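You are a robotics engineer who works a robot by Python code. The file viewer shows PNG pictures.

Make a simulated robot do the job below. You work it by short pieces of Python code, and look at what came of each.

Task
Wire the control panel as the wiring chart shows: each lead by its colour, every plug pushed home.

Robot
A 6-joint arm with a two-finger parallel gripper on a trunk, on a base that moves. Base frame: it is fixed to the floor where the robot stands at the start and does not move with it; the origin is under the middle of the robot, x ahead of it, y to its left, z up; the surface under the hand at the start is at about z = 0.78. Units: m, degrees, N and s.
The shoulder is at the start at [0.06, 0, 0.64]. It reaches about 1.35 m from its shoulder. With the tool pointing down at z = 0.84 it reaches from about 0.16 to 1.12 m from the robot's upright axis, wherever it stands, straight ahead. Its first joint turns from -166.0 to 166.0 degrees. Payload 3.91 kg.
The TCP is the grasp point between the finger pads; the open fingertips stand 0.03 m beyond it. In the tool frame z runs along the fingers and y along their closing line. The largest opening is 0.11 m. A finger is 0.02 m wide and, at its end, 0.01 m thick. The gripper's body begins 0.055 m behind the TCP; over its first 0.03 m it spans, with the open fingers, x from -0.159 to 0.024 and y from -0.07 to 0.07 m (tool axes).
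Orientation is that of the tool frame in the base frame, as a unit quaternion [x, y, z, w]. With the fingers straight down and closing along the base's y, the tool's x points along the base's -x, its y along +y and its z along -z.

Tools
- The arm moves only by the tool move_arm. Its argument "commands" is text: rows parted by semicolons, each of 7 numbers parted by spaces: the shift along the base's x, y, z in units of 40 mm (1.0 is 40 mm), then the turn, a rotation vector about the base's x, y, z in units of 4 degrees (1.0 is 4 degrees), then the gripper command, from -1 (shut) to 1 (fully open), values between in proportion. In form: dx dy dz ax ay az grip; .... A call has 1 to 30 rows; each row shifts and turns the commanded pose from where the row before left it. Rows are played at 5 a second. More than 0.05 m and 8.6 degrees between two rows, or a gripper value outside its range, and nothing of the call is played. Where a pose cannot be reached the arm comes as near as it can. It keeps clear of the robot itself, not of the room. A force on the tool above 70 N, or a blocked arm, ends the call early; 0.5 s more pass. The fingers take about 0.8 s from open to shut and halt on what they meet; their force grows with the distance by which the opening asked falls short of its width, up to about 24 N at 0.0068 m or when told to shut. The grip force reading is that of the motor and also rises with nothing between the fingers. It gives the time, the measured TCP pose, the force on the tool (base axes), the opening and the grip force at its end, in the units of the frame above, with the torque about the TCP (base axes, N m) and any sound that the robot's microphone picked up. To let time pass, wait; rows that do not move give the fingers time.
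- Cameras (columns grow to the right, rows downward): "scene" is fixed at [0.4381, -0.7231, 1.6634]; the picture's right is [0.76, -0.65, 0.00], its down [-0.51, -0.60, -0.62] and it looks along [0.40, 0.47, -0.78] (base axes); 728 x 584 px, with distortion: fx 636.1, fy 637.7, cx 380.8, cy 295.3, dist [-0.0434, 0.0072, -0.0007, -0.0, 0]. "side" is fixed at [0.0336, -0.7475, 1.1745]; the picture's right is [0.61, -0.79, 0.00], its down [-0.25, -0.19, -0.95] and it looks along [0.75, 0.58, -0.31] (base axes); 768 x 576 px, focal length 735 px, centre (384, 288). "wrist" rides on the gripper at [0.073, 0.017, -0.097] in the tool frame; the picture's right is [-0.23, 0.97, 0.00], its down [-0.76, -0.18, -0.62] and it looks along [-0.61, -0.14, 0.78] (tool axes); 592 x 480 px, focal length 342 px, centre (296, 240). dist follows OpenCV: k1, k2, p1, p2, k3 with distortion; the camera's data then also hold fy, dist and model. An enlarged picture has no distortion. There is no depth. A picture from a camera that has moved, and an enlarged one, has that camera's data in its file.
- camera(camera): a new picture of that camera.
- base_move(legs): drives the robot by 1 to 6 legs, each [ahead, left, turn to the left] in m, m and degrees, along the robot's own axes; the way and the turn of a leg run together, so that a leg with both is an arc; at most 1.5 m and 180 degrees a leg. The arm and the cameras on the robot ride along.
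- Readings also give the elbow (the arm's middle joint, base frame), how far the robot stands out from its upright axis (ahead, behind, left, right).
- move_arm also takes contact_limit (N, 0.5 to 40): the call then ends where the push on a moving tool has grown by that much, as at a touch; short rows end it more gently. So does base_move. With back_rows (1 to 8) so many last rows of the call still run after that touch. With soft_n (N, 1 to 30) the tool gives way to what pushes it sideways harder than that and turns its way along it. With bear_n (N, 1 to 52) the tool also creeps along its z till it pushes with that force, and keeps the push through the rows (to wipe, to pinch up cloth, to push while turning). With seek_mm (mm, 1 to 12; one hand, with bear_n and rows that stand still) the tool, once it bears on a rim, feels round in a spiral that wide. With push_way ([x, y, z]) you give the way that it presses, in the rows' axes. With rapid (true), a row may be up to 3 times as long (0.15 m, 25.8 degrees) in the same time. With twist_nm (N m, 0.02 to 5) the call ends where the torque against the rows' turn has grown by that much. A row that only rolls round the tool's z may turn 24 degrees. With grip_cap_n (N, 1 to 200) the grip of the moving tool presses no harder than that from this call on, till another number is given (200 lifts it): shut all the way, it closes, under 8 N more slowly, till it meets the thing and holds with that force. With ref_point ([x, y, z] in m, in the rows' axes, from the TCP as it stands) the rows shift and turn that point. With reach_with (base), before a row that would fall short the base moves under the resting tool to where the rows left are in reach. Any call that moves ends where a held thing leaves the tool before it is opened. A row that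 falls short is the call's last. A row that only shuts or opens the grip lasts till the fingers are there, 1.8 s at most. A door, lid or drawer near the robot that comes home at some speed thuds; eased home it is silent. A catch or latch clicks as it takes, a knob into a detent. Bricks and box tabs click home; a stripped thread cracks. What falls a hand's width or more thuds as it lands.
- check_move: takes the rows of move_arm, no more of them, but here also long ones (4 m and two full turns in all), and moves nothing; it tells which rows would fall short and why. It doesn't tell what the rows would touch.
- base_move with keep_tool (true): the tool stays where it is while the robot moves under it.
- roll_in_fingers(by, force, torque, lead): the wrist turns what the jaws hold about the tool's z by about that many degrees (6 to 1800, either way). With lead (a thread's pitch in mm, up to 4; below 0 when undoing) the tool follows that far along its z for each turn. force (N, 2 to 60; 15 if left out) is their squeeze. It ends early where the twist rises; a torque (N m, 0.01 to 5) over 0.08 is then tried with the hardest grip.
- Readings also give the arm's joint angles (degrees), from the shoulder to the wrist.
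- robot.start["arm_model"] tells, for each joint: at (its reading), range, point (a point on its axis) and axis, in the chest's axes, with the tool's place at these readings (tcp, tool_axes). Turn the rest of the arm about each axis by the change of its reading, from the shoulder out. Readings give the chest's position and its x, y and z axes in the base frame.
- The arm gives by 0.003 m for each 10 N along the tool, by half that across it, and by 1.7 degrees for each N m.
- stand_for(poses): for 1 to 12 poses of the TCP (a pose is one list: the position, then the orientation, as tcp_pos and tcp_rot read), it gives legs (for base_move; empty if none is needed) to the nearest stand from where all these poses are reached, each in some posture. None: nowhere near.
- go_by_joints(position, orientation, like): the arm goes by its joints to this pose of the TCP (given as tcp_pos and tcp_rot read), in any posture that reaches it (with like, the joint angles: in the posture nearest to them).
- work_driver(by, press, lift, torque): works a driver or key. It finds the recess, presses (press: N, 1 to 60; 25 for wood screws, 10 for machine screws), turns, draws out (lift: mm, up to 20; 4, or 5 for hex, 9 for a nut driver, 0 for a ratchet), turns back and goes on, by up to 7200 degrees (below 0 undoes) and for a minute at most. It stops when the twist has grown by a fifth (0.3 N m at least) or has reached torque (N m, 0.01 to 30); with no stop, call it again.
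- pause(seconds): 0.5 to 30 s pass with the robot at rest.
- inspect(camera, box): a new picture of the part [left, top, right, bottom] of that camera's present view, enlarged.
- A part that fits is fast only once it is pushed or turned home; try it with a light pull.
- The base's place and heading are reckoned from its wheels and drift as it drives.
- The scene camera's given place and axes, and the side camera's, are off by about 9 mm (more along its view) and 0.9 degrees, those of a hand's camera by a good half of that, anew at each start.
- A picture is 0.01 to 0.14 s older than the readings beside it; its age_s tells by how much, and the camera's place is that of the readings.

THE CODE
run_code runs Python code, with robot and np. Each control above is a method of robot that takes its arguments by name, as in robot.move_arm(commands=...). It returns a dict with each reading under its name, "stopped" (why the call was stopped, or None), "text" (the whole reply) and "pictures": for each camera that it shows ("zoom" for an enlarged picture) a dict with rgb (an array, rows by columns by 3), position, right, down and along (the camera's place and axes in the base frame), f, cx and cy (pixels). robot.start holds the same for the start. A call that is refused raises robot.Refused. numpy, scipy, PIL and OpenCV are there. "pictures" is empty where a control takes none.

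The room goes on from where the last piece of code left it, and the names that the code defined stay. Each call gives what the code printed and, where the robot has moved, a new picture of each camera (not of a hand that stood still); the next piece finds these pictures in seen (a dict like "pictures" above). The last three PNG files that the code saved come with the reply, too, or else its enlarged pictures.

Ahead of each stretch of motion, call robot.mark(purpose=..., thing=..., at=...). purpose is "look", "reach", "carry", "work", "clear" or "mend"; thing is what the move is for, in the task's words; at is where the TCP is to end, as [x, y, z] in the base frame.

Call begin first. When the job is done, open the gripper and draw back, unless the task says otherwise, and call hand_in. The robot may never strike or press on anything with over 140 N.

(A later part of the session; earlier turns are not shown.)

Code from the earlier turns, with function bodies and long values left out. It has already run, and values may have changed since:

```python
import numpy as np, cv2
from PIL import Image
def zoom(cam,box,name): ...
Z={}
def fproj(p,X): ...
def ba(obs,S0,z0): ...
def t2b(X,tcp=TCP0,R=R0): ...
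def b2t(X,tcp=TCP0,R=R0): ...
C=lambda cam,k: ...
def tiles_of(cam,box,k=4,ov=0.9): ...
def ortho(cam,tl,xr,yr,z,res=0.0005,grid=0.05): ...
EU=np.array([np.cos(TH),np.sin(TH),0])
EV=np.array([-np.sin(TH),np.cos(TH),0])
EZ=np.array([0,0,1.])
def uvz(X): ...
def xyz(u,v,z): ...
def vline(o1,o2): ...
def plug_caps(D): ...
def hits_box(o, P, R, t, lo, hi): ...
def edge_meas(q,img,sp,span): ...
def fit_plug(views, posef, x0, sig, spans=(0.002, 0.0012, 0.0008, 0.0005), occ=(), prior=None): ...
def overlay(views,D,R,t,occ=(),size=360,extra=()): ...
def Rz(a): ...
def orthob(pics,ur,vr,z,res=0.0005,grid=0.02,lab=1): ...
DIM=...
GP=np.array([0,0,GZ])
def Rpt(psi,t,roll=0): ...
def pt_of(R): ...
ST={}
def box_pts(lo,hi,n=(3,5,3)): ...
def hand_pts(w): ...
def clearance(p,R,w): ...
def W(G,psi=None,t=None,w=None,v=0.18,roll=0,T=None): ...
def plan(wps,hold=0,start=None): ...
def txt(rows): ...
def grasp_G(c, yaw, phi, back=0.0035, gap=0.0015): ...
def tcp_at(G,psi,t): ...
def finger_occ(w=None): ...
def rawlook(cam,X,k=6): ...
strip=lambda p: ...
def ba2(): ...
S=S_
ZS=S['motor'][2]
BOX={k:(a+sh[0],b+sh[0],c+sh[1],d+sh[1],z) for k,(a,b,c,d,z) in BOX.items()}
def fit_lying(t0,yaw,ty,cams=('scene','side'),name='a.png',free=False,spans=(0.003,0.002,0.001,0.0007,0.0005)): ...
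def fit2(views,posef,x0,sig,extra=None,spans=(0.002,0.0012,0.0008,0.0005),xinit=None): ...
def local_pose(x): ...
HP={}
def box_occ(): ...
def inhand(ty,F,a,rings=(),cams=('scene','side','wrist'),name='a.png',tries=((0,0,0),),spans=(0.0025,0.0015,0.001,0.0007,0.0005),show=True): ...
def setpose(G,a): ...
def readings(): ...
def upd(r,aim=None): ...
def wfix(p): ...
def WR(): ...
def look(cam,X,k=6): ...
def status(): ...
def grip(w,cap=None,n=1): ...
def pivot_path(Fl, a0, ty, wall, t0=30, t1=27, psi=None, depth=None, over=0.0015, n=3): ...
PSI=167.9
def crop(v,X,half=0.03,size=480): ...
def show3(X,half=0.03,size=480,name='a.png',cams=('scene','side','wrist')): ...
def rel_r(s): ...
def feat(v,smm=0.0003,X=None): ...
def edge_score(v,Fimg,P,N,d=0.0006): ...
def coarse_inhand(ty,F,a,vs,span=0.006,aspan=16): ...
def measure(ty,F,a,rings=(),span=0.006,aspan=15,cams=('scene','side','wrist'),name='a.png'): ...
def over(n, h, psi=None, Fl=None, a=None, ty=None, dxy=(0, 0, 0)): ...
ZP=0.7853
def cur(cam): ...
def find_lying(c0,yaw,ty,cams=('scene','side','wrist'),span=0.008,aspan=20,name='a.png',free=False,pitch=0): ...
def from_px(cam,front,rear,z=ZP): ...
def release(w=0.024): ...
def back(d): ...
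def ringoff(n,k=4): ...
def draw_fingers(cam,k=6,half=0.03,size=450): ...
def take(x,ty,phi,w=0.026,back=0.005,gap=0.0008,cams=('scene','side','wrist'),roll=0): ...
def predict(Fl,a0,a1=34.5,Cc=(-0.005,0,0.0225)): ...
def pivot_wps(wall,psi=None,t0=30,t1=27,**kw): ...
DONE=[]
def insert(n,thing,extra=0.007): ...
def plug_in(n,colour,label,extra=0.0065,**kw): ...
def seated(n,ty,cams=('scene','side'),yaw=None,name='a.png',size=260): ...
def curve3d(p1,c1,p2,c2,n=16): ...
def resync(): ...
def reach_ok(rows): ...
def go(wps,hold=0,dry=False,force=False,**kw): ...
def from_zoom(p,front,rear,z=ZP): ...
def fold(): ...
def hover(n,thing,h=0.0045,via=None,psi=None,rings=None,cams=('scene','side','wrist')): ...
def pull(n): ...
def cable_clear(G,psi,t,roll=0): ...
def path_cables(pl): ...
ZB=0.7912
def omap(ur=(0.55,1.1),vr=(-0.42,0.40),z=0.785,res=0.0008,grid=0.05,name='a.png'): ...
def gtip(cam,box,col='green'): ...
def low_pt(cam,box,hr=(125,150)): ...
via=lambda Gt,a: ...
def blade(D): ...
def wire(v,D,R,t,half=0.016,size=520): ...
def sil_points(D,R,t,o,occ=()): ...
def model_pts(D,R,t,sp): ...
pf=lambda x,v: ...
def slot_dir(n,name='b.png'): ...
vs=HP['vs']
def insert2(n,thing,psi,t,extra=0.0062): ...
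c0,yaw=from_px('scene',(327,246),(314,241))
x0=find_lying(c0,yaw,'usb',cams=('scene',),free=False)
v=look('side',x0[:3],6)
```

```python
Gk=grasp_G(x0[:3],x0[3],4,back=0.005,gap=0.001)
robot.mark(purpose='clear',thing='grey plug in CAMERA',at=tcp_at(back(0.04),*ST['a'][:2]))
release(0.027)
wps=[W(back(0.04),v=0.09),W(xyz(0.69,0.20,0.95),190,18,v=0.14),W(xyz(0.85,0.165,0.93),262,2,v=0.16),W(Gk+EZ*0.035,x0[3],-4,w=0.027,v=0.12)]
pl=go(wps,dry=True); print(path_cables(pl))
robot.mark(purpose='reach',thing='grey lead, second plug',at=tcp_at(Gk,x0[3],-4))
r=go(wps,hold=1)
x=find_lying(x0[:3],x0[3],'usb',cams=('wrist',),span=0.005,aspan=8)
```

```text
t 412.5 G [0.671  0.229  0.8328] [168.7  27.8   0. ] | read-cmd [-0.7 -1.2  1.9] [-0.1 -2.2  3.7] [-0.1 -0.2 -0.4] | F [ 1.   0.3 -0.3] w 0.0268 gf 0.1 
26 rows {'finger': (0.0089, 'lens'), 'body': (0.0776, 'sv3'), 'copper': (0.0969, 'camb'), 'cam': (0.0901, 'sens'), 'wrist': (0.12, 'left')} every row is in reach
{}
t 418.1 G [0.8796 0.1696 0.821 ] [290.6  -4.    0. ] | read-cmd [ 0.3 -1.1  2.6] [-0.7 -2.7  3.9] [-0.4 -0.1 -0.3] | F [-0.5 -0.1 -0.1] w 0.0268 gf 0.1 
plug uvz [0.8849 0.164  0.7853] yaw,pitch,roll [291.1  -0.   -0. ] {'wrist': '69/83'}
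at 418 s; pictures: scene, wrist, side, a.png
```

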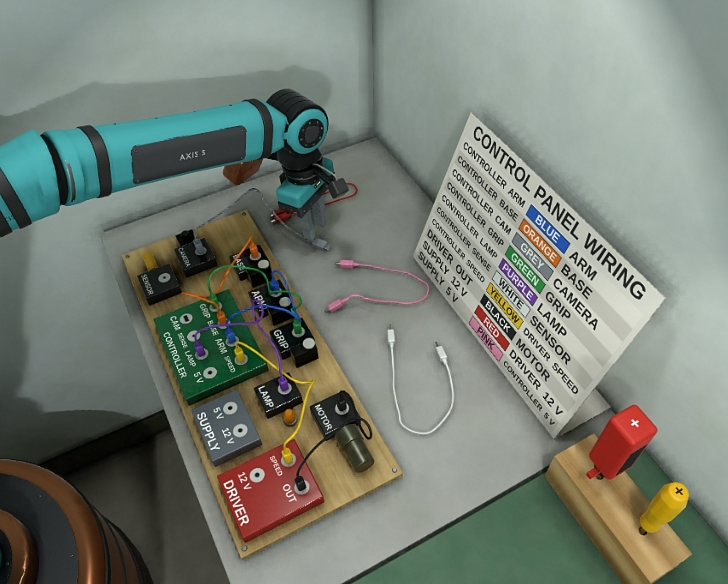

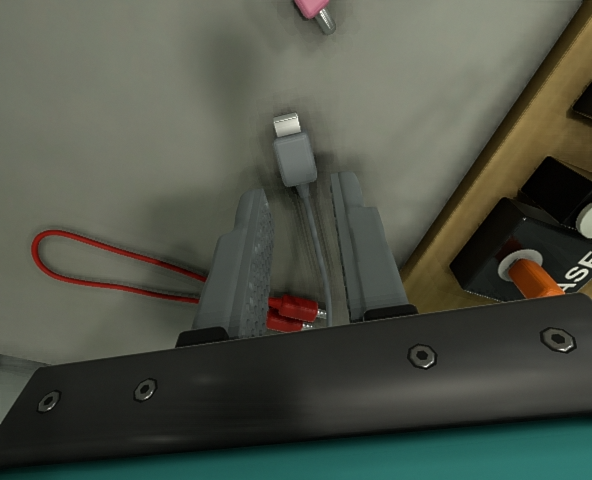

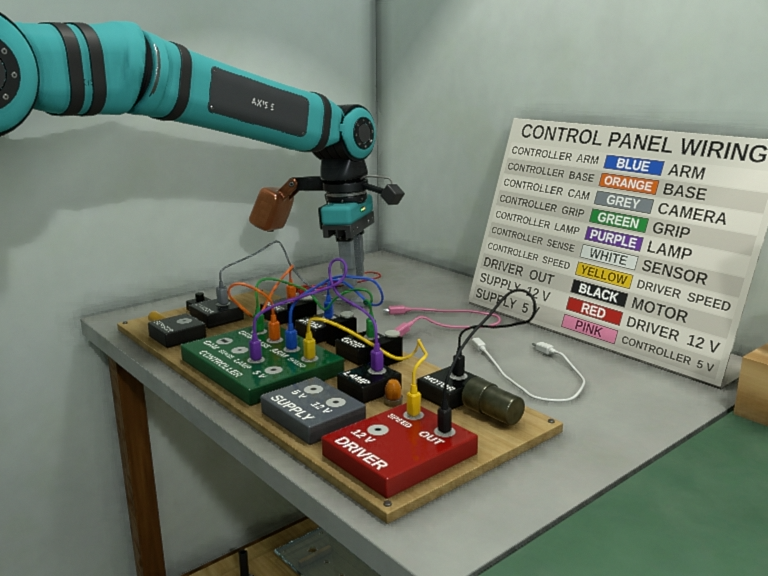

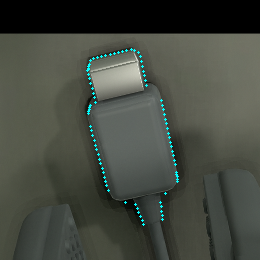

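```python
setpose(ST['G']+EZ*0.0024,ST['a'])
robot.camera(camera='wrist')
x=find_lying(x0[:3],x0[3],'usb',cams=('wrist',),span=0.004,aspan=5)
xm=(2*x+x0)/3; xm[2]=ZP; xm[4:]=0
take(xm,'usb',4,w=0.027,gap=0.0012,cams=('scene','wrist'))
```

```text
plug uvz [0.8848 0.1646 0.7853] yaw,pitch,roll [291.2  -0.   -0. ] {'wrist': '73/83'}
t 419.6 G [0.8812 0.1691 0.7862] [291.  -4.   0.] | read-cmd [ 0.9 -1.6  0. ] [ 0.9 -2.4 -0.1] [-0.2 -0.1 -0.5] | F [-0.2 -0.   0.1] w 0.0268 gf 0.0 
t 420.7 G [0.8812 0.1691 0.7862] [291.  -4.   0.] | read-cmd [-0.9 -2.8 -1. ] [-0.2 -3.5 -0.9] [-0.2 -0.4 -0.6] | F [-0.3  0.   0.4] w 0.0176 gf 7.2 
  expected F [17.4  0.  27.3]
  inhand F [17.8  -0.12 27.4 ] a,yaw,roll [86.1 -0.2  0.2] dp [-1.74  0.75  0.07] {'scene': '48/50', 'wrist': '55/66'} sd [0.3  0.64] 0.7
  tip uvz [0.8947 0.1469 0.7853] axis [ 0.5528 -0.8333  0.0009] finger gap mm 7.6 g 17.9
at 421 s; pictures: scene, wrist, side, a.png
```

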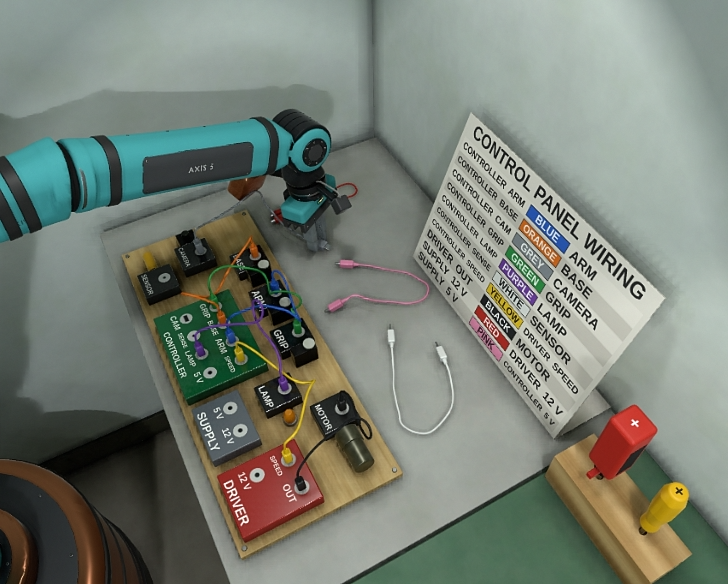

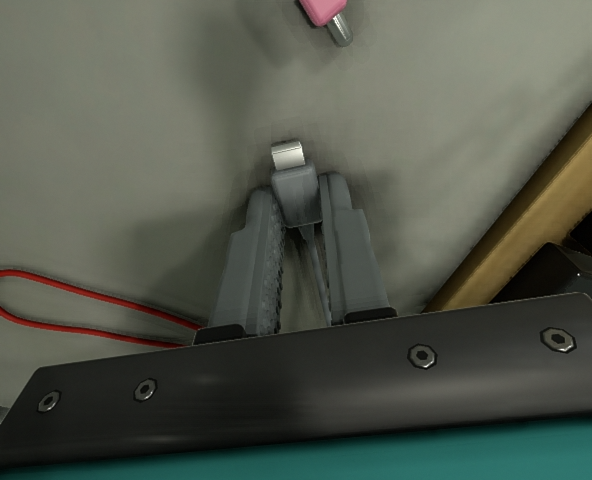

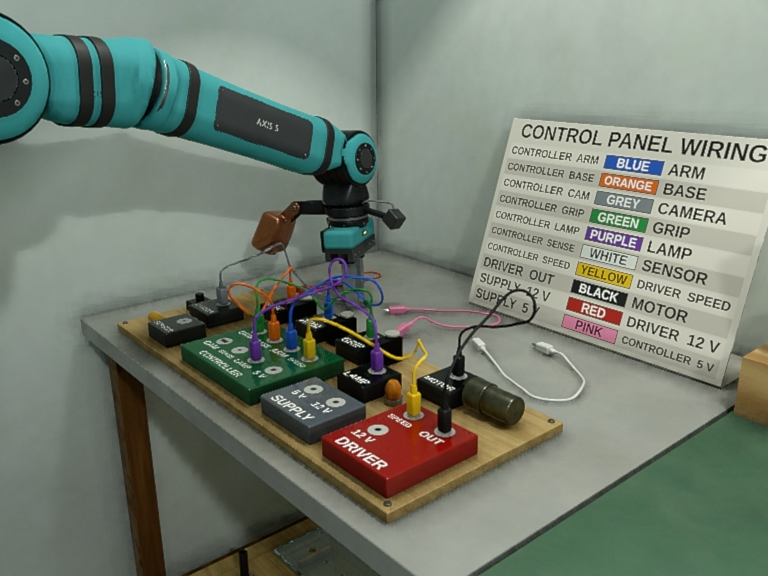

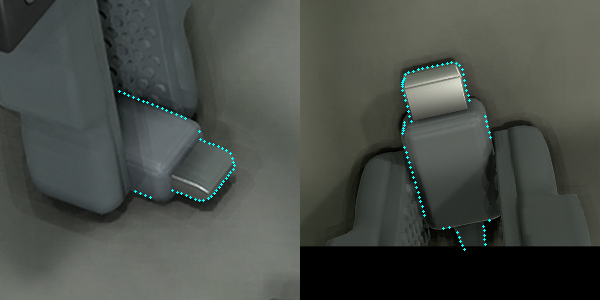

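```python
HP['dp']=np.zeros(3); print(BOX['sens'],BOX['camb'])
wall=xyz(BOX['sens'][1],0.180,ZS)
pw_,pv,h=pivot_wps(wall,t0=36,t1=29)
print([ (uvz(q['G']).round(4).tolist(),round(float(q['t']),1)) for q in pw_])
wps=[W(ST['G']+EZ*0.03,None,-2,v=0.08),W(xyz(0.85,0.17,0.92),262,10,v=0.16),W(xyz(0.74,0.175,0.945),205,24,v=0.16),W(xyz(0.66,0.18,0.90),175,33,v=0.14),W(pv[0][0]-h*0.006+EZ*0.024,PSI,36,v=0.10)]+pw_
pl=go(wps,dry=True); print(path_cables(pl))
robot.mark(purpose='carry',thing='grey plug, tipped upright at the sensor box edge',at=tcp_at(pw_[-1]['G'],PSI,29))
r=go(wps)
Fp,ap=predict(HP['Fl'],HP['a'],33); measure('usb',Fp,ap,['sensor'],span=0.004,aspan=10)
```

```text
(np.float64(0.5583695922554001), np.float64(0.6173695922554), np.float64(0.16970399914424936), np.float64(0.22770399914424935), 0.8131) (np.float64(0.6353695922554), np.float64(0.6943695922554), np.float64(0.19970399914424936), np.float64(0.25770399914424935), 0.8131)
[([0.6424, 0.1801, 0.8252], 36.0), ([0.6384, 0.1801, 0.8252], 36.0), ([0.6323, 0.1801, 0.8301], 33.7), ([0.625, 0.18, 0.8333], 31.3), ([0.6172, 0.18, 0.8343], 29.0)]
34 rows {'finger': (0.0043, 'camb'), 'body': (0.0554, 'sv3'), 'copper': (0.0712, 'board'), 'cam': (0.075, 'sens'), 'wrist': (0.1272, 'sens')} every row is in reach
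{}
t 428.4 G [0.6172 0.18   0.8343] [167.9  29.    0. ] | read-cmd [ 0.4 -0.1 -0.3] [-0.  -2.1 -0.6] [ 0.  -0.1 -0.6] | F [1.2 0.7 0.7] w 0.0177 gf 7.7 
  coarse [((40.9), (6.4), (42.5), 38.0), ((35.1), (6.4), (43.2), 35.5), ((34.6), (7.1), (43.2), 40.5)]
  ring sensor [ 0.51 -0.13  0.  ] 10.57 90 True
  inhand F [ 6.45 -0.07 42.23] a,yaw,roll [37.9 -0.1 -0.6] dp [ 0.11  0.12 -0.55] {'scene': '22/22', 'side': '22/23', 'wrist': '28/35'} sd [0.28 0.45] 0.23
  tip uvz [0.6184 0.18   0.8063] axis [-0.1553 -0.0023 -0.9879] finger gap mm 7.5 g 17.4
at 428 s; pictures: scene, wrist, side, a.png
```

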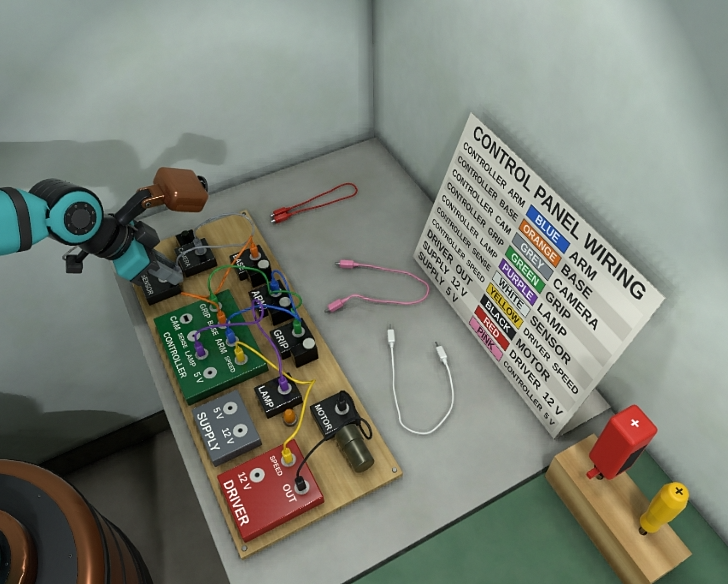

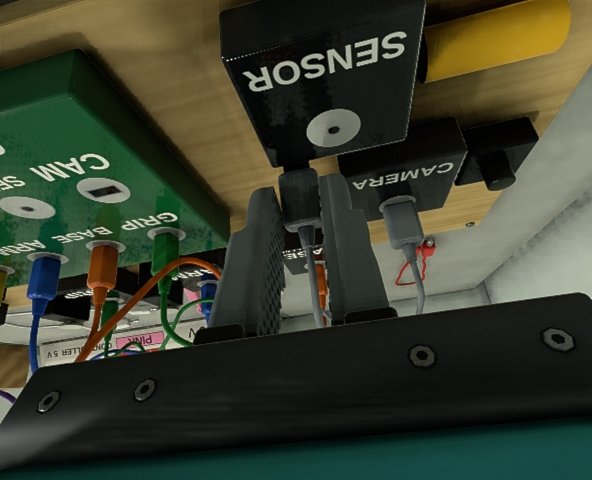

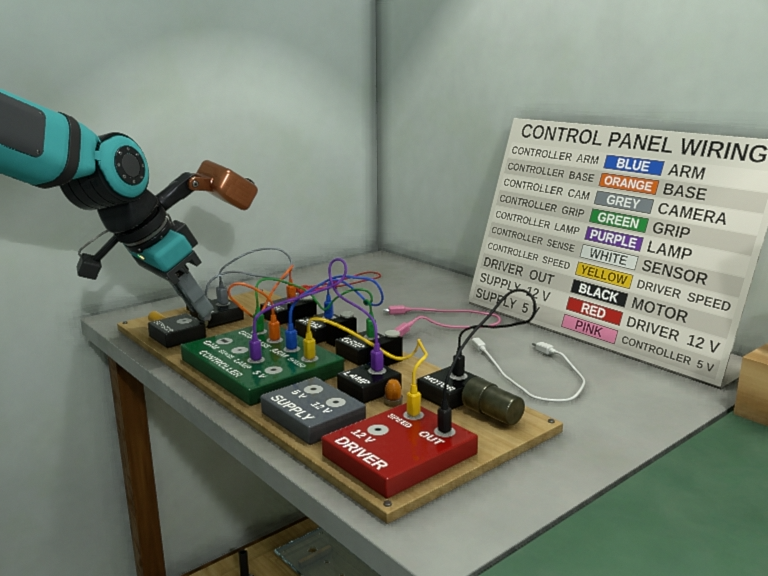

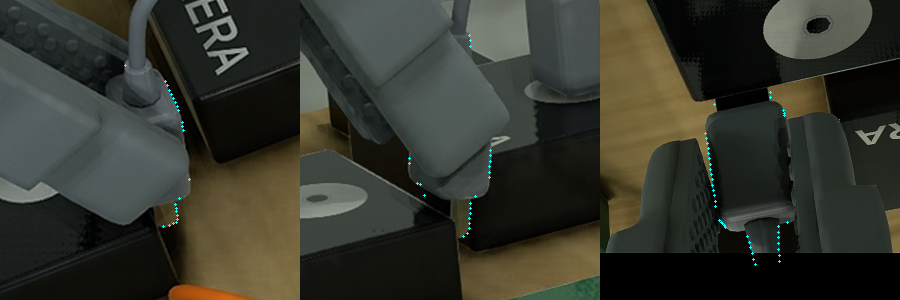

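```python
via=lambda Gt,a:[W(xyz(0.594,0.15,0.856),168.3,a,v=0.09),W(Gt-EU*0.006+EV*0.01+EZ*0.003,168.5,a,v=0.09)]
e=hover('ccam','grey plug to CONTROLLER CAM',via=via,psi=168.5)
vs=HP['vs']; Image.fromarray(np.hstack([crop(v,S['ccam']+EZ*0.008,0.02,420) for v in vs])).save('b.png')
print('plug y',np.degrees(np.arctan2(HP['Rw'][1,1],HP['Rw'][0,1])),ST['r']['joint angles'])
try: slot_dir('ccam',None)
except Exception as ex: print(ex)
```

```text
t 430.7 G [0.5993 0.0937 0.8446] [168.5  38.6   0. ] | read-cmd [ 0.1 -0.2  1.1] [ 0.3 -1.8  0.3] [ 0.  -0.2 -0. ] | F [ 0.4  0.5 -0.3] w 0.0168 gf 24.0 
  ring ccam [-0.35 -0.03  0.  ] 10.47 77 True
  inhand F [ 6.17 -0.04 41.84] a,yaw,roll [38.  -0.4  0.3] dp [-0.05  0.04  0.19] {'scene': '26/30', 'side': '38/41', 'wrist': '46/50'} sd [0.22 0.47] 0.17
  tip uvz [0.6049 0.0938 0.8183] axis [ 0.0117 -0.0071 -0.9999] finger gap mm 7.0 g 16.9
tip-socket [ 0.04 -0.    5.16] F moved [-0.3  0.  -0.4]
plug y 78.21554730853927 [1.3, -15.0, 0.0, 130.9, -14.2, 26.7, 20.8]
ccam slot angle ccw 0.23 [-0.58  1.04] size 5.54 13.16 centre off ring mm 0.75 0.14
at 431 s; pictures: scene, wrist, side, a.png, b.png
```

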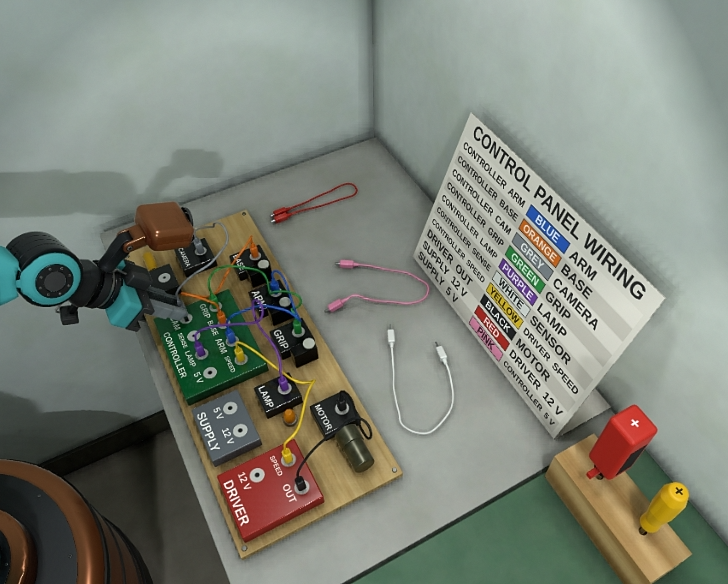

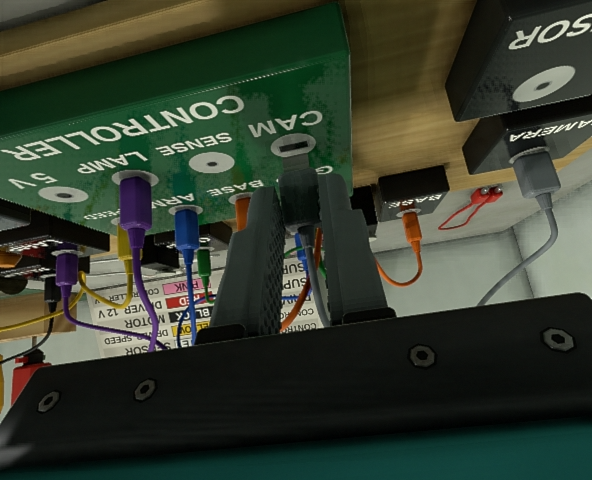

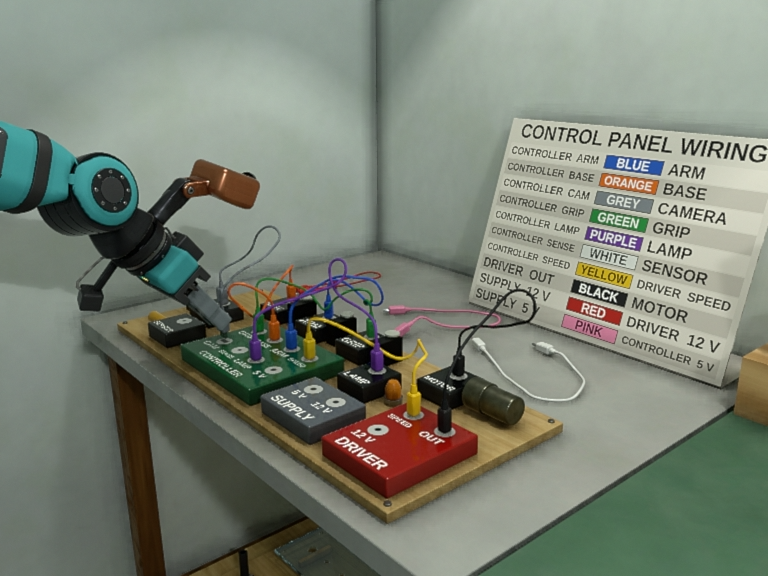

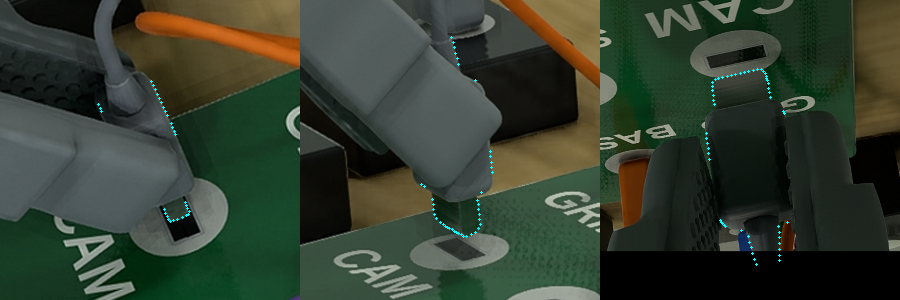

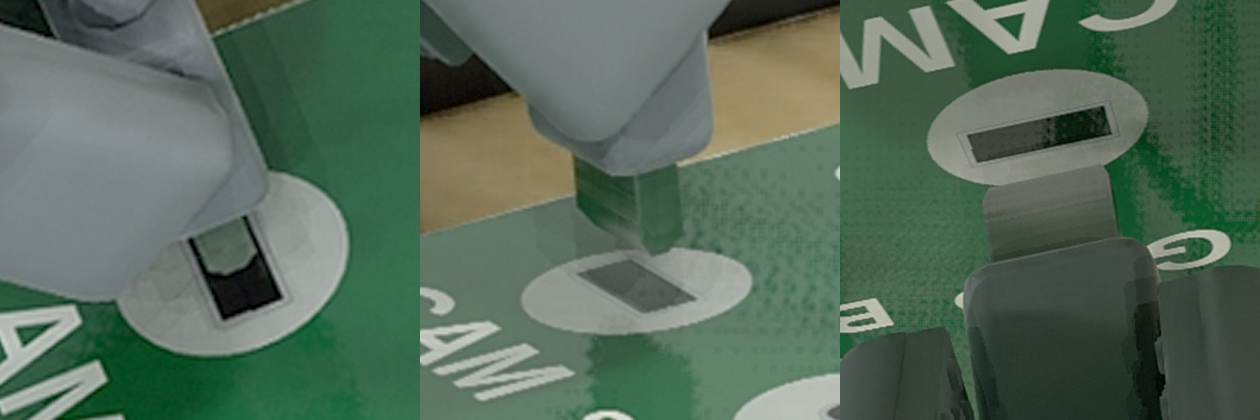

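```python
r=insert2('ccam','grey plug into CONTROLLER CAM',168.6,38.3); print(DONE)
```

```text
t 433.6 G [0.5994 0.0938 0.8239] [168.6  38.3   0. ] | read-cmd [-0.4 -1.9  6. ] [ 0.9 -1.3  7.5] [-0.   0.6 -0.3] | F [ 2.6  1.  18.5] w 0.0168 gf 24.2 
    heard: snap
t 434.9 G [0.5994 0.0938 0.834 ] [168.6  38.3   0. ] | read-cmd [ 1.1 -0.7 -2.7] [ 1.  -1.6 -0.8] [-0.  -0.7 -0.3] | F [ 0.9  0.4 -7.2] w 0.0168 gf 23.9 
HOLDS ccam
['drvout', 'motor', 'cspeed', 'drvspeed', 'base', 'cbase', 'arm', 'carm', 'grip', 'cgrip', 'lamp', 'clamp', 'camera', 'ccam']
at 435 s; pictures: scene, wrist, side, b.png
```

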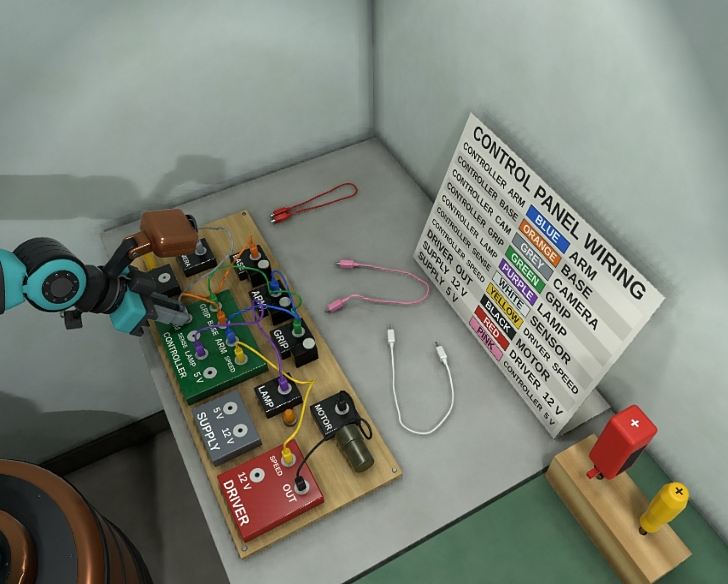

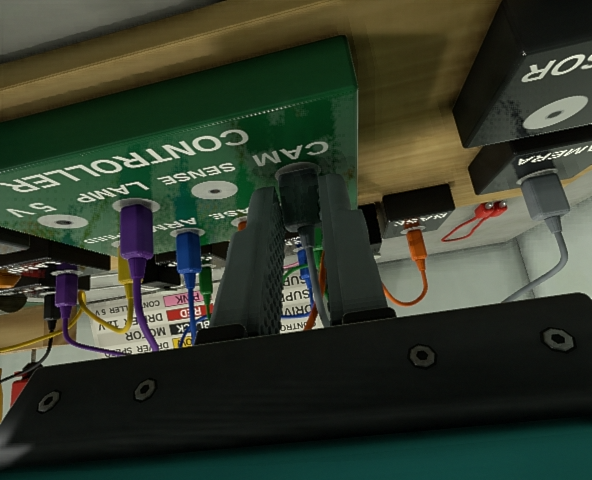

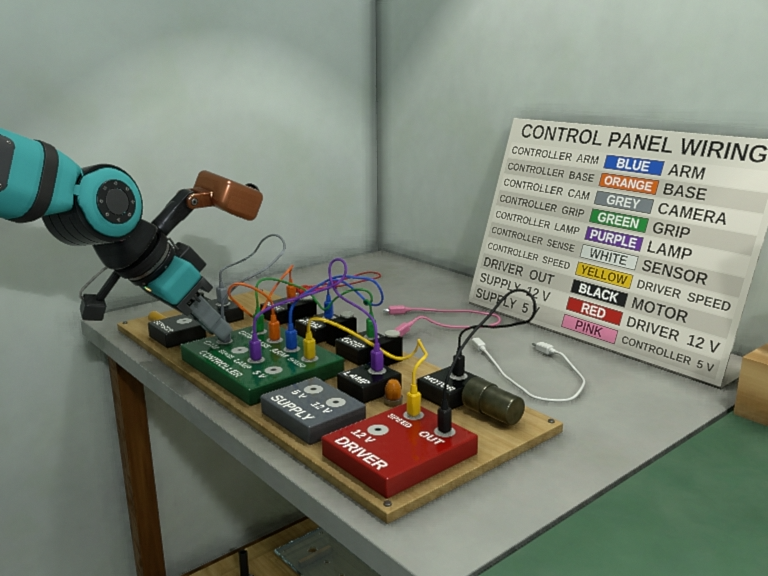

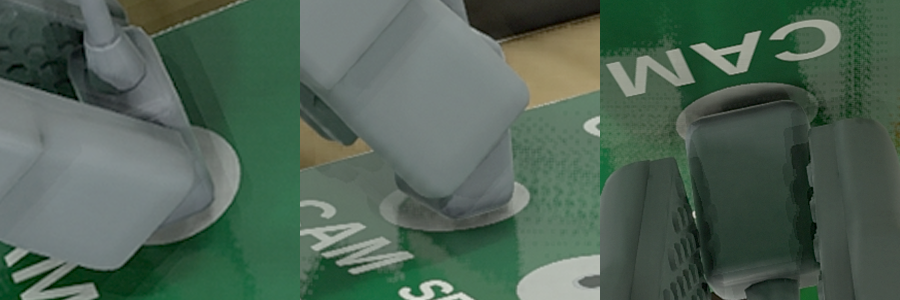

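```python
def pull(n):
    F=ST['r'].get('mean force',ST['r']['wrist_force'])[2]
    r=go([W(ST['G']+EZ*(F*0.00042+0.0017),v=0.025)],hold=3)
    for k in range(2):
        if r['mean force'][2]>-1.3: r=go([W(ST['G']+EZ*0.0006,v=0.02)],hold=2)
    if r['mean force'][2]<-1.3: DONE.append(n); print('HOLDS',n)
    return r
c0,yaw=from_px('scene',(391,330),(391,343)); print(uvz(c0),yaw)
x0=find_lying(c0,yaw,'thin',cams=('scene','side'))
for ph in (10,):
    Gk=grasp_G(x0[:3],x0[3],ph,back=0.005,gap=0.001); R=Rpt(x0[3],-ph)
    print(ph,uvz(Gk),clearance(Gk-R@GP,R,0.022),cable_clear(Gk,x0[3],-ph))
for v_ in (-0.10,-0.112,-0.124,-0.136):
  for t0,t1 in ((28,26),(24,24)):
    pv,h=pivot_path(np.array([0.017,0,0.0297]),80,'thin',xyz(0.795,v_,ZB),t0,t1,PSI,depth=0.006)
    out={}
    for g_,t_ in pv:
        for k,d in cable_clear(g_,PSI,t_).items(): out[k]=min(d,out.get(k,99))
    print(v_,t0,out)
Z['s1']=zoom('scene',[320,240,480,445],'b.png')
```

```text
[ 0.8979 -0.0841  0.7853] 48.691755450113874
plug uvz [ 0.8978 -0.0841  0.7852] yaw,pitch,roll [52.1 -0.  -0. ] {'scene': '65/65', 'side': '42/44'}
10 [ 0.8956 -0.0886  0.7869] {'finger': (0.0009, 'table'), 'body': (0.0569, 'sv1'), 'copper': (0.0345, 'can'), 'cam': (0.1031, 'chart'), 'wrist': (0.126, 'chart')} {}
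-0.1 28 {'yellow/cam': -2, 'blue/body': -13, 'purple/cam': -8, 'purple/wrist': 10, 'purple/body': 5}
-0.1 24 {'yellow/cam': 3, 'blue/body': -13, 'purple/cam': -5, 'purple/body': 9}
-0.112 28 {'black/body': 2, 'yellow/cam': 3, 'blue/body': -2, 'purple/cam': -6, 'purple/body': 12}
-0.112 24 {'black/body': 5, 'yellow/cam': 6, 'blue/body': -2, 'purple/cam': -3}
-0.124 28 {'black/body': -5, 'yellow/cam': 8, 'blue/body': 10, 'purple/cam': -2}
-0.124 24 {'black/body': 1, 'yellow/cam': 12, 'blue/body': 10, 'purple/cam': 0}
-0.136 28 {'black/body': -7, 'purple/cam': 1}
-0.136 24 {'black/body': -3, 'purple/cam': 5}
at 435 s; pictures: a.png, b.png
```

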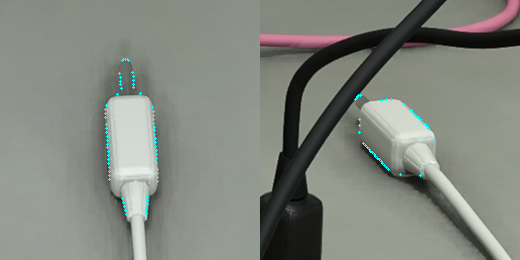

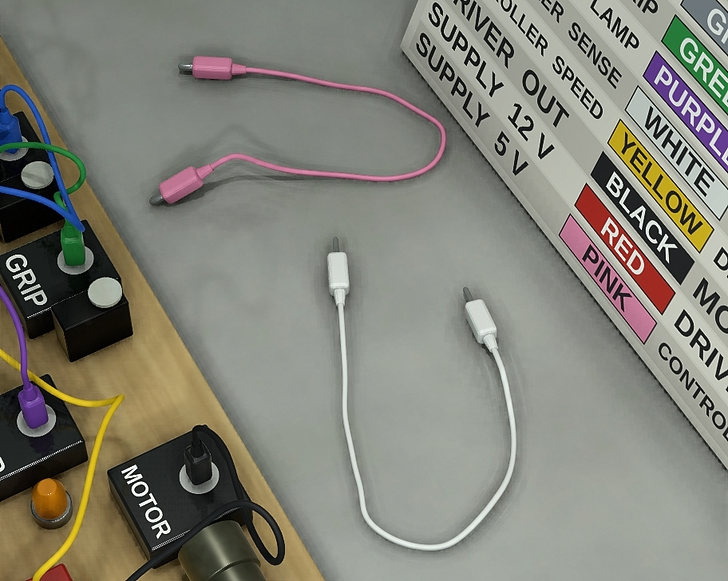

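```python
Gk=grasp_G(x0[:3],x0[3],10,back=0.005,gap=0.001)
robot.mark(purpose='clear',thing='grey plug in CONTROLLER CAM',at=tcp_at(back(0.04),*ST['a'][:2]))
release(0.027)
wps=[W(back(0.04),v=0.09),W(xyz(0.585,0.085,0.97),163,26,v=0.16),W(xyz(0.75,-0.01,1.00),118,8,w=0.022,v=0.2),W(xyz(0.885,-0.08,0.92),66,-7,v=0.2),W(Gk+EZ*0.035,x0[3],-10,w=0.022,v=0.15)]
pl=go(wps,dry=True); print(path_cables(pl))
robot.mark(purpose='reach',thing='white lead, first plug',at=tcp_at(Gk,x0[3],-10))
r=go(wps,hold=1)
x=find_lying(x0[:3],x0[3],'thin',cams=('wrist',),span=0.005,aspan=8)
Z['s1']=zoom('scene',[130,210,300,370],'b.png')
Z['d1']=zoom('side',[130,220,370,400],'c.png')
```

```text
t 435.9 G [0.5994 0.0938 0.833 ] [168.6  38.3   0. ] | read-cmd [ 0.5 -1.2  0.8] [ 1.3 -2.1  0.5] [-0.2 -0.  -0.6] | F [-0.2 -0.6 -0.2] w 0.0271 gf 0.1 
28 rows {'finger': (0.0148, 'ctl'), 'body': (0.08, 'ctl'), 'copper': (0.057, 'can'), 'cam': (0.1137, 'chart'), 'wrist': (0.1367, 'chart')} every row is in reach
{}
t 442.1 G [ 0.8956 -0.0886  0.8219] [ 52.1 -10.    0. ] | read-cmd [ 1.5 -2.1  0.1] [ 1.8 -3.8  1.5] [ 0.  -0.1 -0.4] | F [ 0.6 -0.2 -0.1] w 0.022 gf 0.1 
plug uvz [ 0.8974 -0.0843  0.7852] yaw,pitch,roll [52.1  0.  -0. ] {'wrist': '64/72'}
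at 442 s; pictures: scene, wrist, side, a.png, b.png, c.png
```

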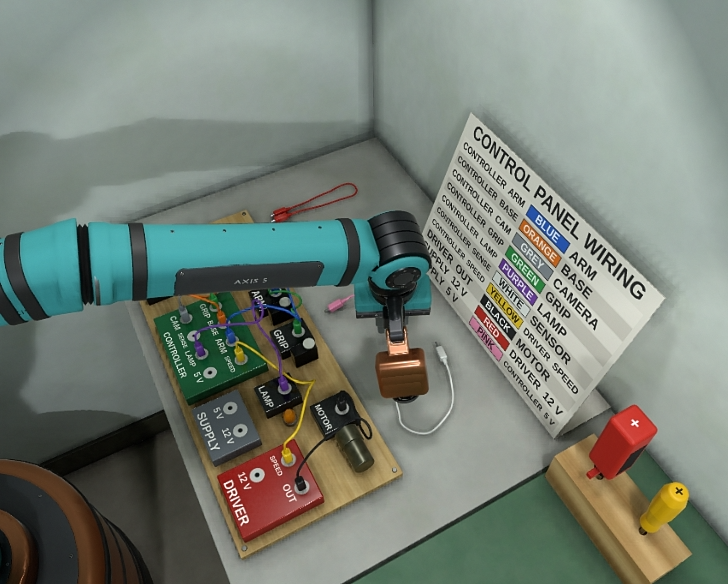

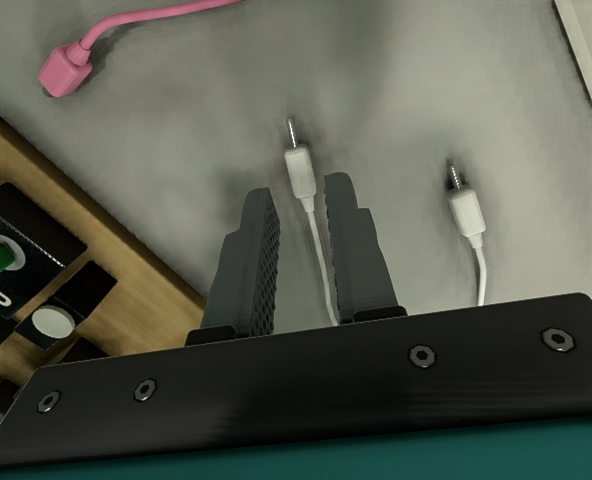

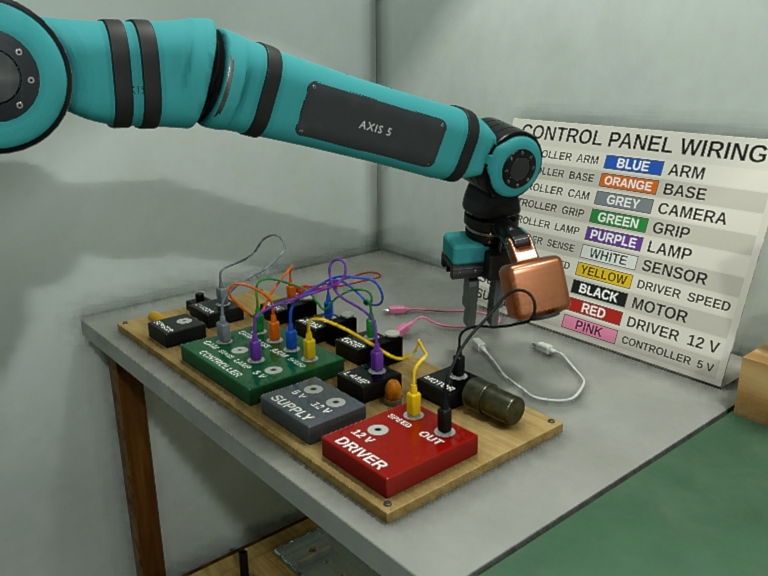

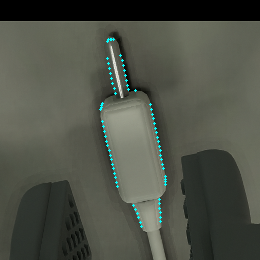

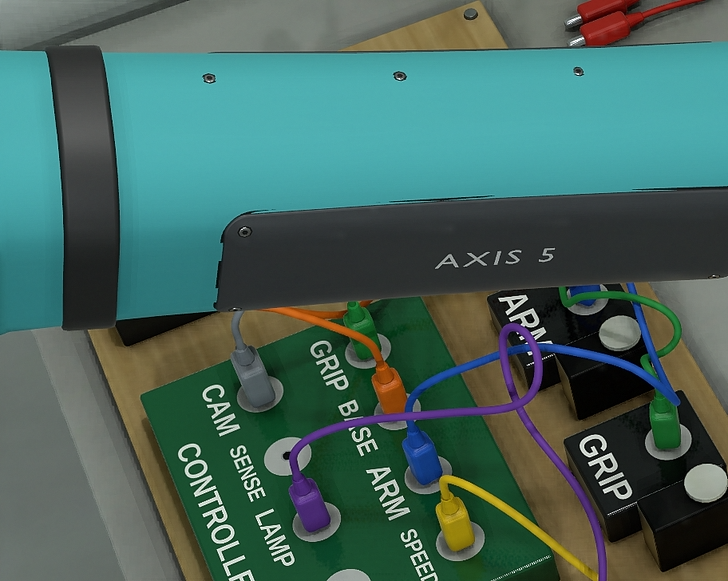

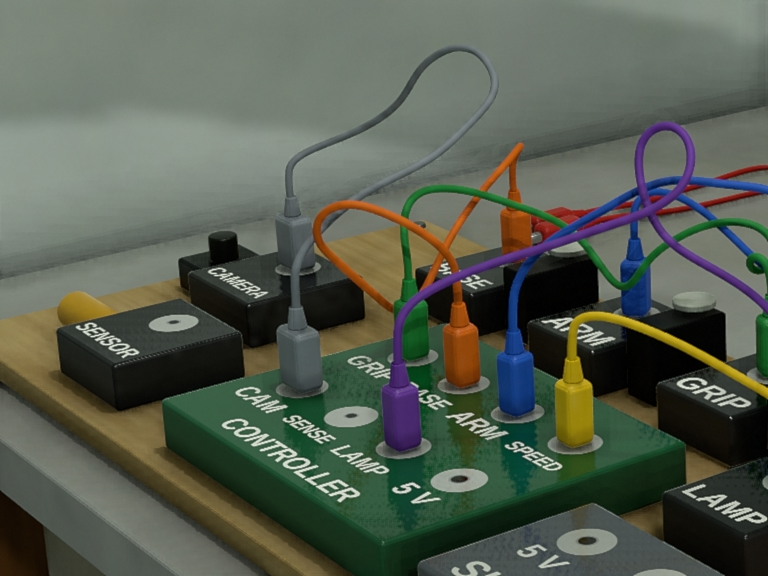

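```python
xm=(2*x+x0)/3; xm[2]=ZP; xm[4:]=0
take(xm,'thin',10,w=0.022,gap=0.001,cams=('side','wrist'))
ok=abs(HP['a']-80)<4 and np.linalg.norm(HP['Fl']-[0.017,0,0.0297])<0.003 and 0.011<ST['r']['grip_width']<0.0125
print(ok)
if ok:
    HP['dp']=np.zeros(3)
    wall=xyz(0.795,-0.121,ZB)
    pw_,pv,h=pivot_wps(wall,t0=27,t1=25,depth=0.006)
    wps=[W(ST['G']+EZ*0.025,None,-6,v=0.08),W(xyz(0.865,-0.105,0.85),110,10,v=0.12),W(pv[0][0]-h*0.010+EZ*0.026,PSI,27,v=0.12)]+pw_
    pl=go(wps,dry=True); print(path_cables(pl))
```

```text
t 443.8 G [ 0.8954 -0.0887  0.787 ] [ 52.1 -10.    0. ] | read-cmd [ 0.8 -2.6 -0.6] [ 1.4 -2.2  0.6] [-0.  -0.1 -0.3] | F [-0.3 -0.4  0.3] w 0.022 gf 0.0 
t 445.1 G [ 0.8954 -0.0887  0.787 ] [ 52.1 -10.    0. ] | read-cmd [ 1.5 -1.   0.2] [ 1.1 -2.9  0.1] [-0.1 -0.2 -0.1] | F [0.  0.1 0.3] w 0.0113 gf 9.8 
  expected F [16.9  0.  29.9]
  inhand F [16.19 -0.04 30.56] a,yaw,roll [76.7  0.1 -0.7] dp [ 0.33 -0.48 -0.17] {'side': '15/17', 'wrist': '31/33'} sd [0.3  0.68] 0.98
  tip uvz [ 0.9088 -0.0619  0.7836] axis [ 0.4334  0.8994 -0.0569] finger gap mm 6.2 g 17.0
True
32 rows {'finger': (0.0116, 'table'), 'body': (0.0355, 'sv1'), 'copper': (0.0421, 'can'), 'cam': (0.0515, 'led'), 'wrist': (0.1065, 'sv1')} every row is in reach
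{'blue/cam': 9, 'purple/cam': -3, 'black/body': -4, 'blue/body': 7, 'yellow/cam': 8}
at 445 s; pictures: scene, wrist, side, a.png
```

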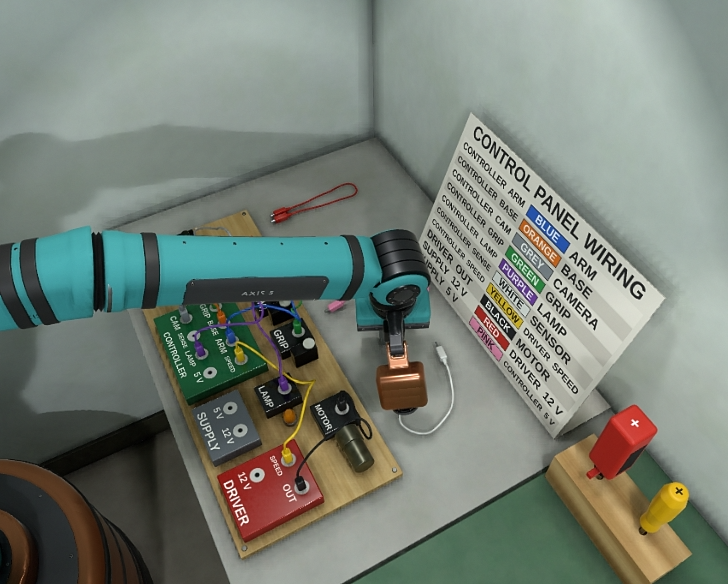

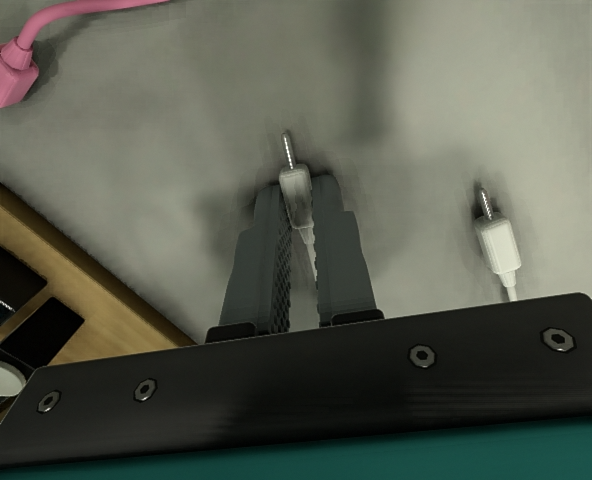

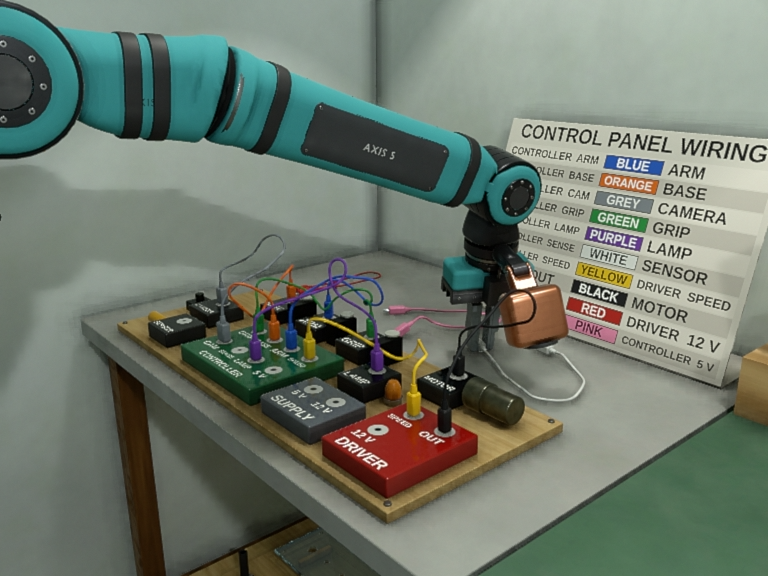

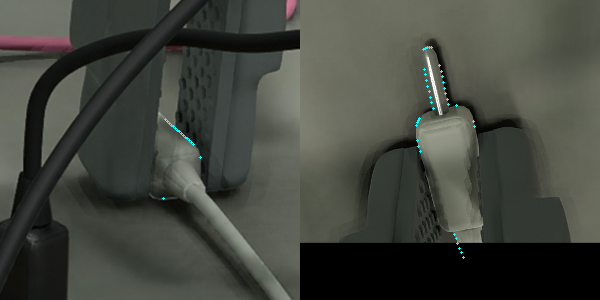

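```python
HP['Fl']=np.array([0.0167,0,0.030]); HP['a']=79.5
pw_,pv,h=pivot_wps(wall,t0=27,t1=25,depth=0.006)
wps=[W(ST['G']+EZ*0.025,None,-6,v=0.08),W(xyz(0.875,-0.115,0.855),118,8,v=0.12),W(pv[0][0]-h*0.012+EZ*0.028,PSI,26,v=0.12)]+pw_
pl=go(wps,dry=True); print(path_cables(pl))
robot.mark(purpose='carry',thing='white plug, tipped upright at the board edge',at=tcp_at(pw_[-1]['G'],PSI,25))
r=go(wps)
Fp,ap=predict(HP['Fl'],HP['a'],31); measure('thin',Fp,ap,[],span=0.004,aspan=10)
```

```text
33 rows {'finger': (0.0114, 'table'), 'body': (0.0348, 'sv1'), 'copper': (0.042, 'can'), 'cam': (0.0509, 'led'), 'wrist': (0.1051, 'sv1')} every row is in reach
{'black/body': -4, 'yellow/cam': 6, 'blue/body': 7, 'purple/cam': -3}
t 452.5 G [ 0.7936 -0.121   0.8151] [167.9  25.    0. ] | read-cmd [ 1.3 -0.7  0.4] [ 2.4 -2.6  1.1] [-0.2  0.  -0.5] | F [ 1.9  0.3 -0.5] w 0.0113 gf 6.9 
  coarse [((7.7), (4.0), (45.3), 33.5), ((6.6), (3.3), (45.3), 31.0), ((5.9), (4.0), (43.2), 36.0)]
  inhand F [ 4.22  0.03 44.64] a,yaw,roll [33.6 -0.  -0.1] dp [-0.21 -0.12 -0.25] {'scene': '7/8', 'side': '10/13', 'wrist': '16/19'} sd [0.67 0.78] 0.67
  tip uvz [ 0.7957 -0.1211  0.7822] axis [-0.15   -0.0009 -0.9887] finger gap mm 9.0 g 18.5
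at 453 s; pictures: scene, wrist, side, a.png
```

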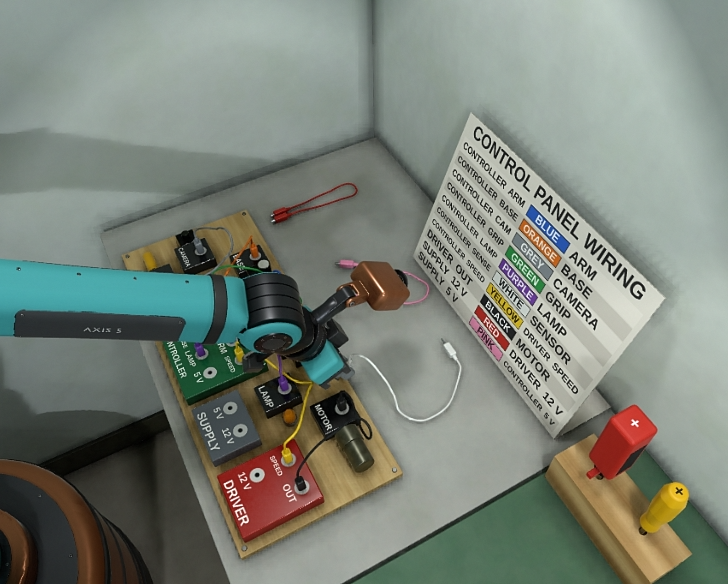

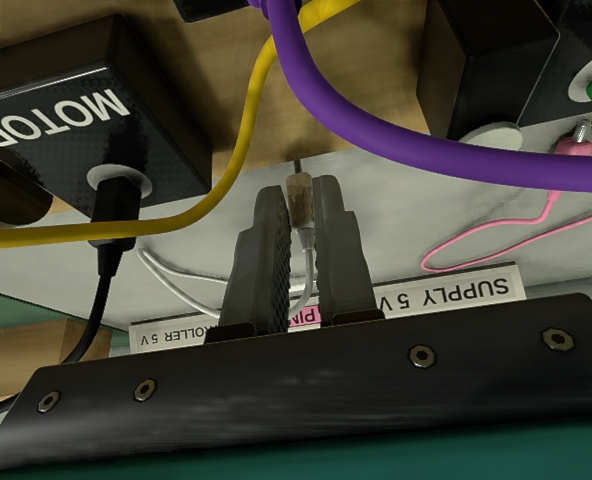

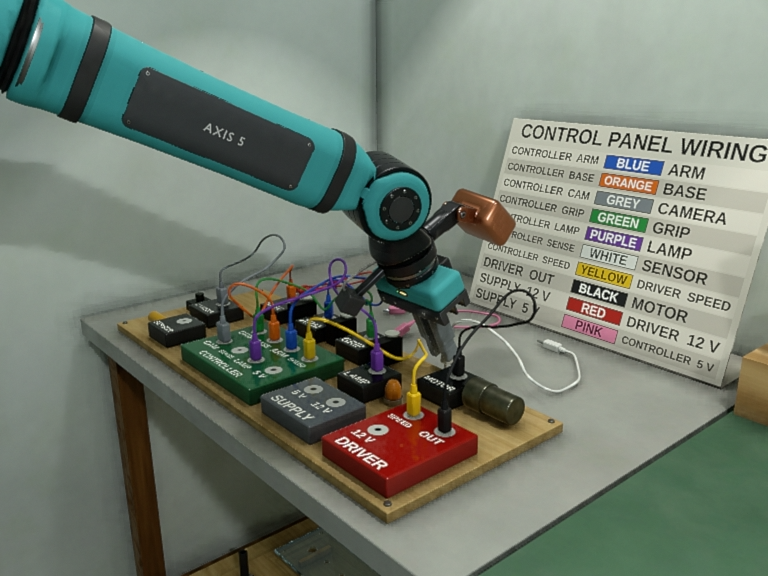

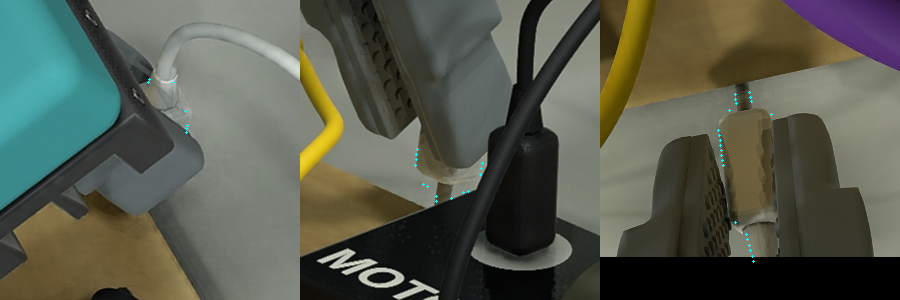

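```python
HP['dp']=np.zeros(3); G=ST['G']; hb=-Rz(ST['a'][0])[:,0]
wps=[W(G+hb*0.003+EZ*0.018,None,26,v=0.04),W(xyz(0.85,-0.135,0.93),PSI,27,v=0.16),W(xyz(0.88,-0.145,1.10),PSI,28,v=0.18),W(xyz(0.83,-0.14,1.215),PSI,28,v=0.14),W(xyz(0.60,-0.14,1.215),PSI,28,v=0.16),W(xyz(0.555,-0.145,1.16),PSI,28,v=0.07)]
pl=go(wps,dry=True); print(path_cables(pl))
robot.mark(purpose='carry',thing='white lead to the controller',at=tcp_at(wps[-1]['G'],PSI,28))
r=go(wps,hold=2,grip_cap_n=200); print(r['joint angles'])
Image.fromarray(np.zeros((4,4,3),np.uint8)).save('z.png')
```

```text
30 rows {'finger': (0.0178, 'board'), 'body': (0.05, 'sv1'), 'copper': (0.1495, 'sv1'), 'cam': (0.0675, 'led'), 'wrist': (0.1251, 'led')} every row is in reach
{'blue/body': 7}
t 459.9 G [ 0.555 -0.145  1.16 ] [167.9  28.    0. ] | read-cmd [ 0.7 -1.8  0.4] [ 1.8 -2.2  1.1] [-0.1 -0.2 -0.3] | F [ 0.  -0.5 -0.5] w 0.011 gf 24.2 
[34.9, -15.2, 0.0, 95.0, 11.1, 74.5, -23.1]
at 460 s; pictures: scene, wrist, side
```

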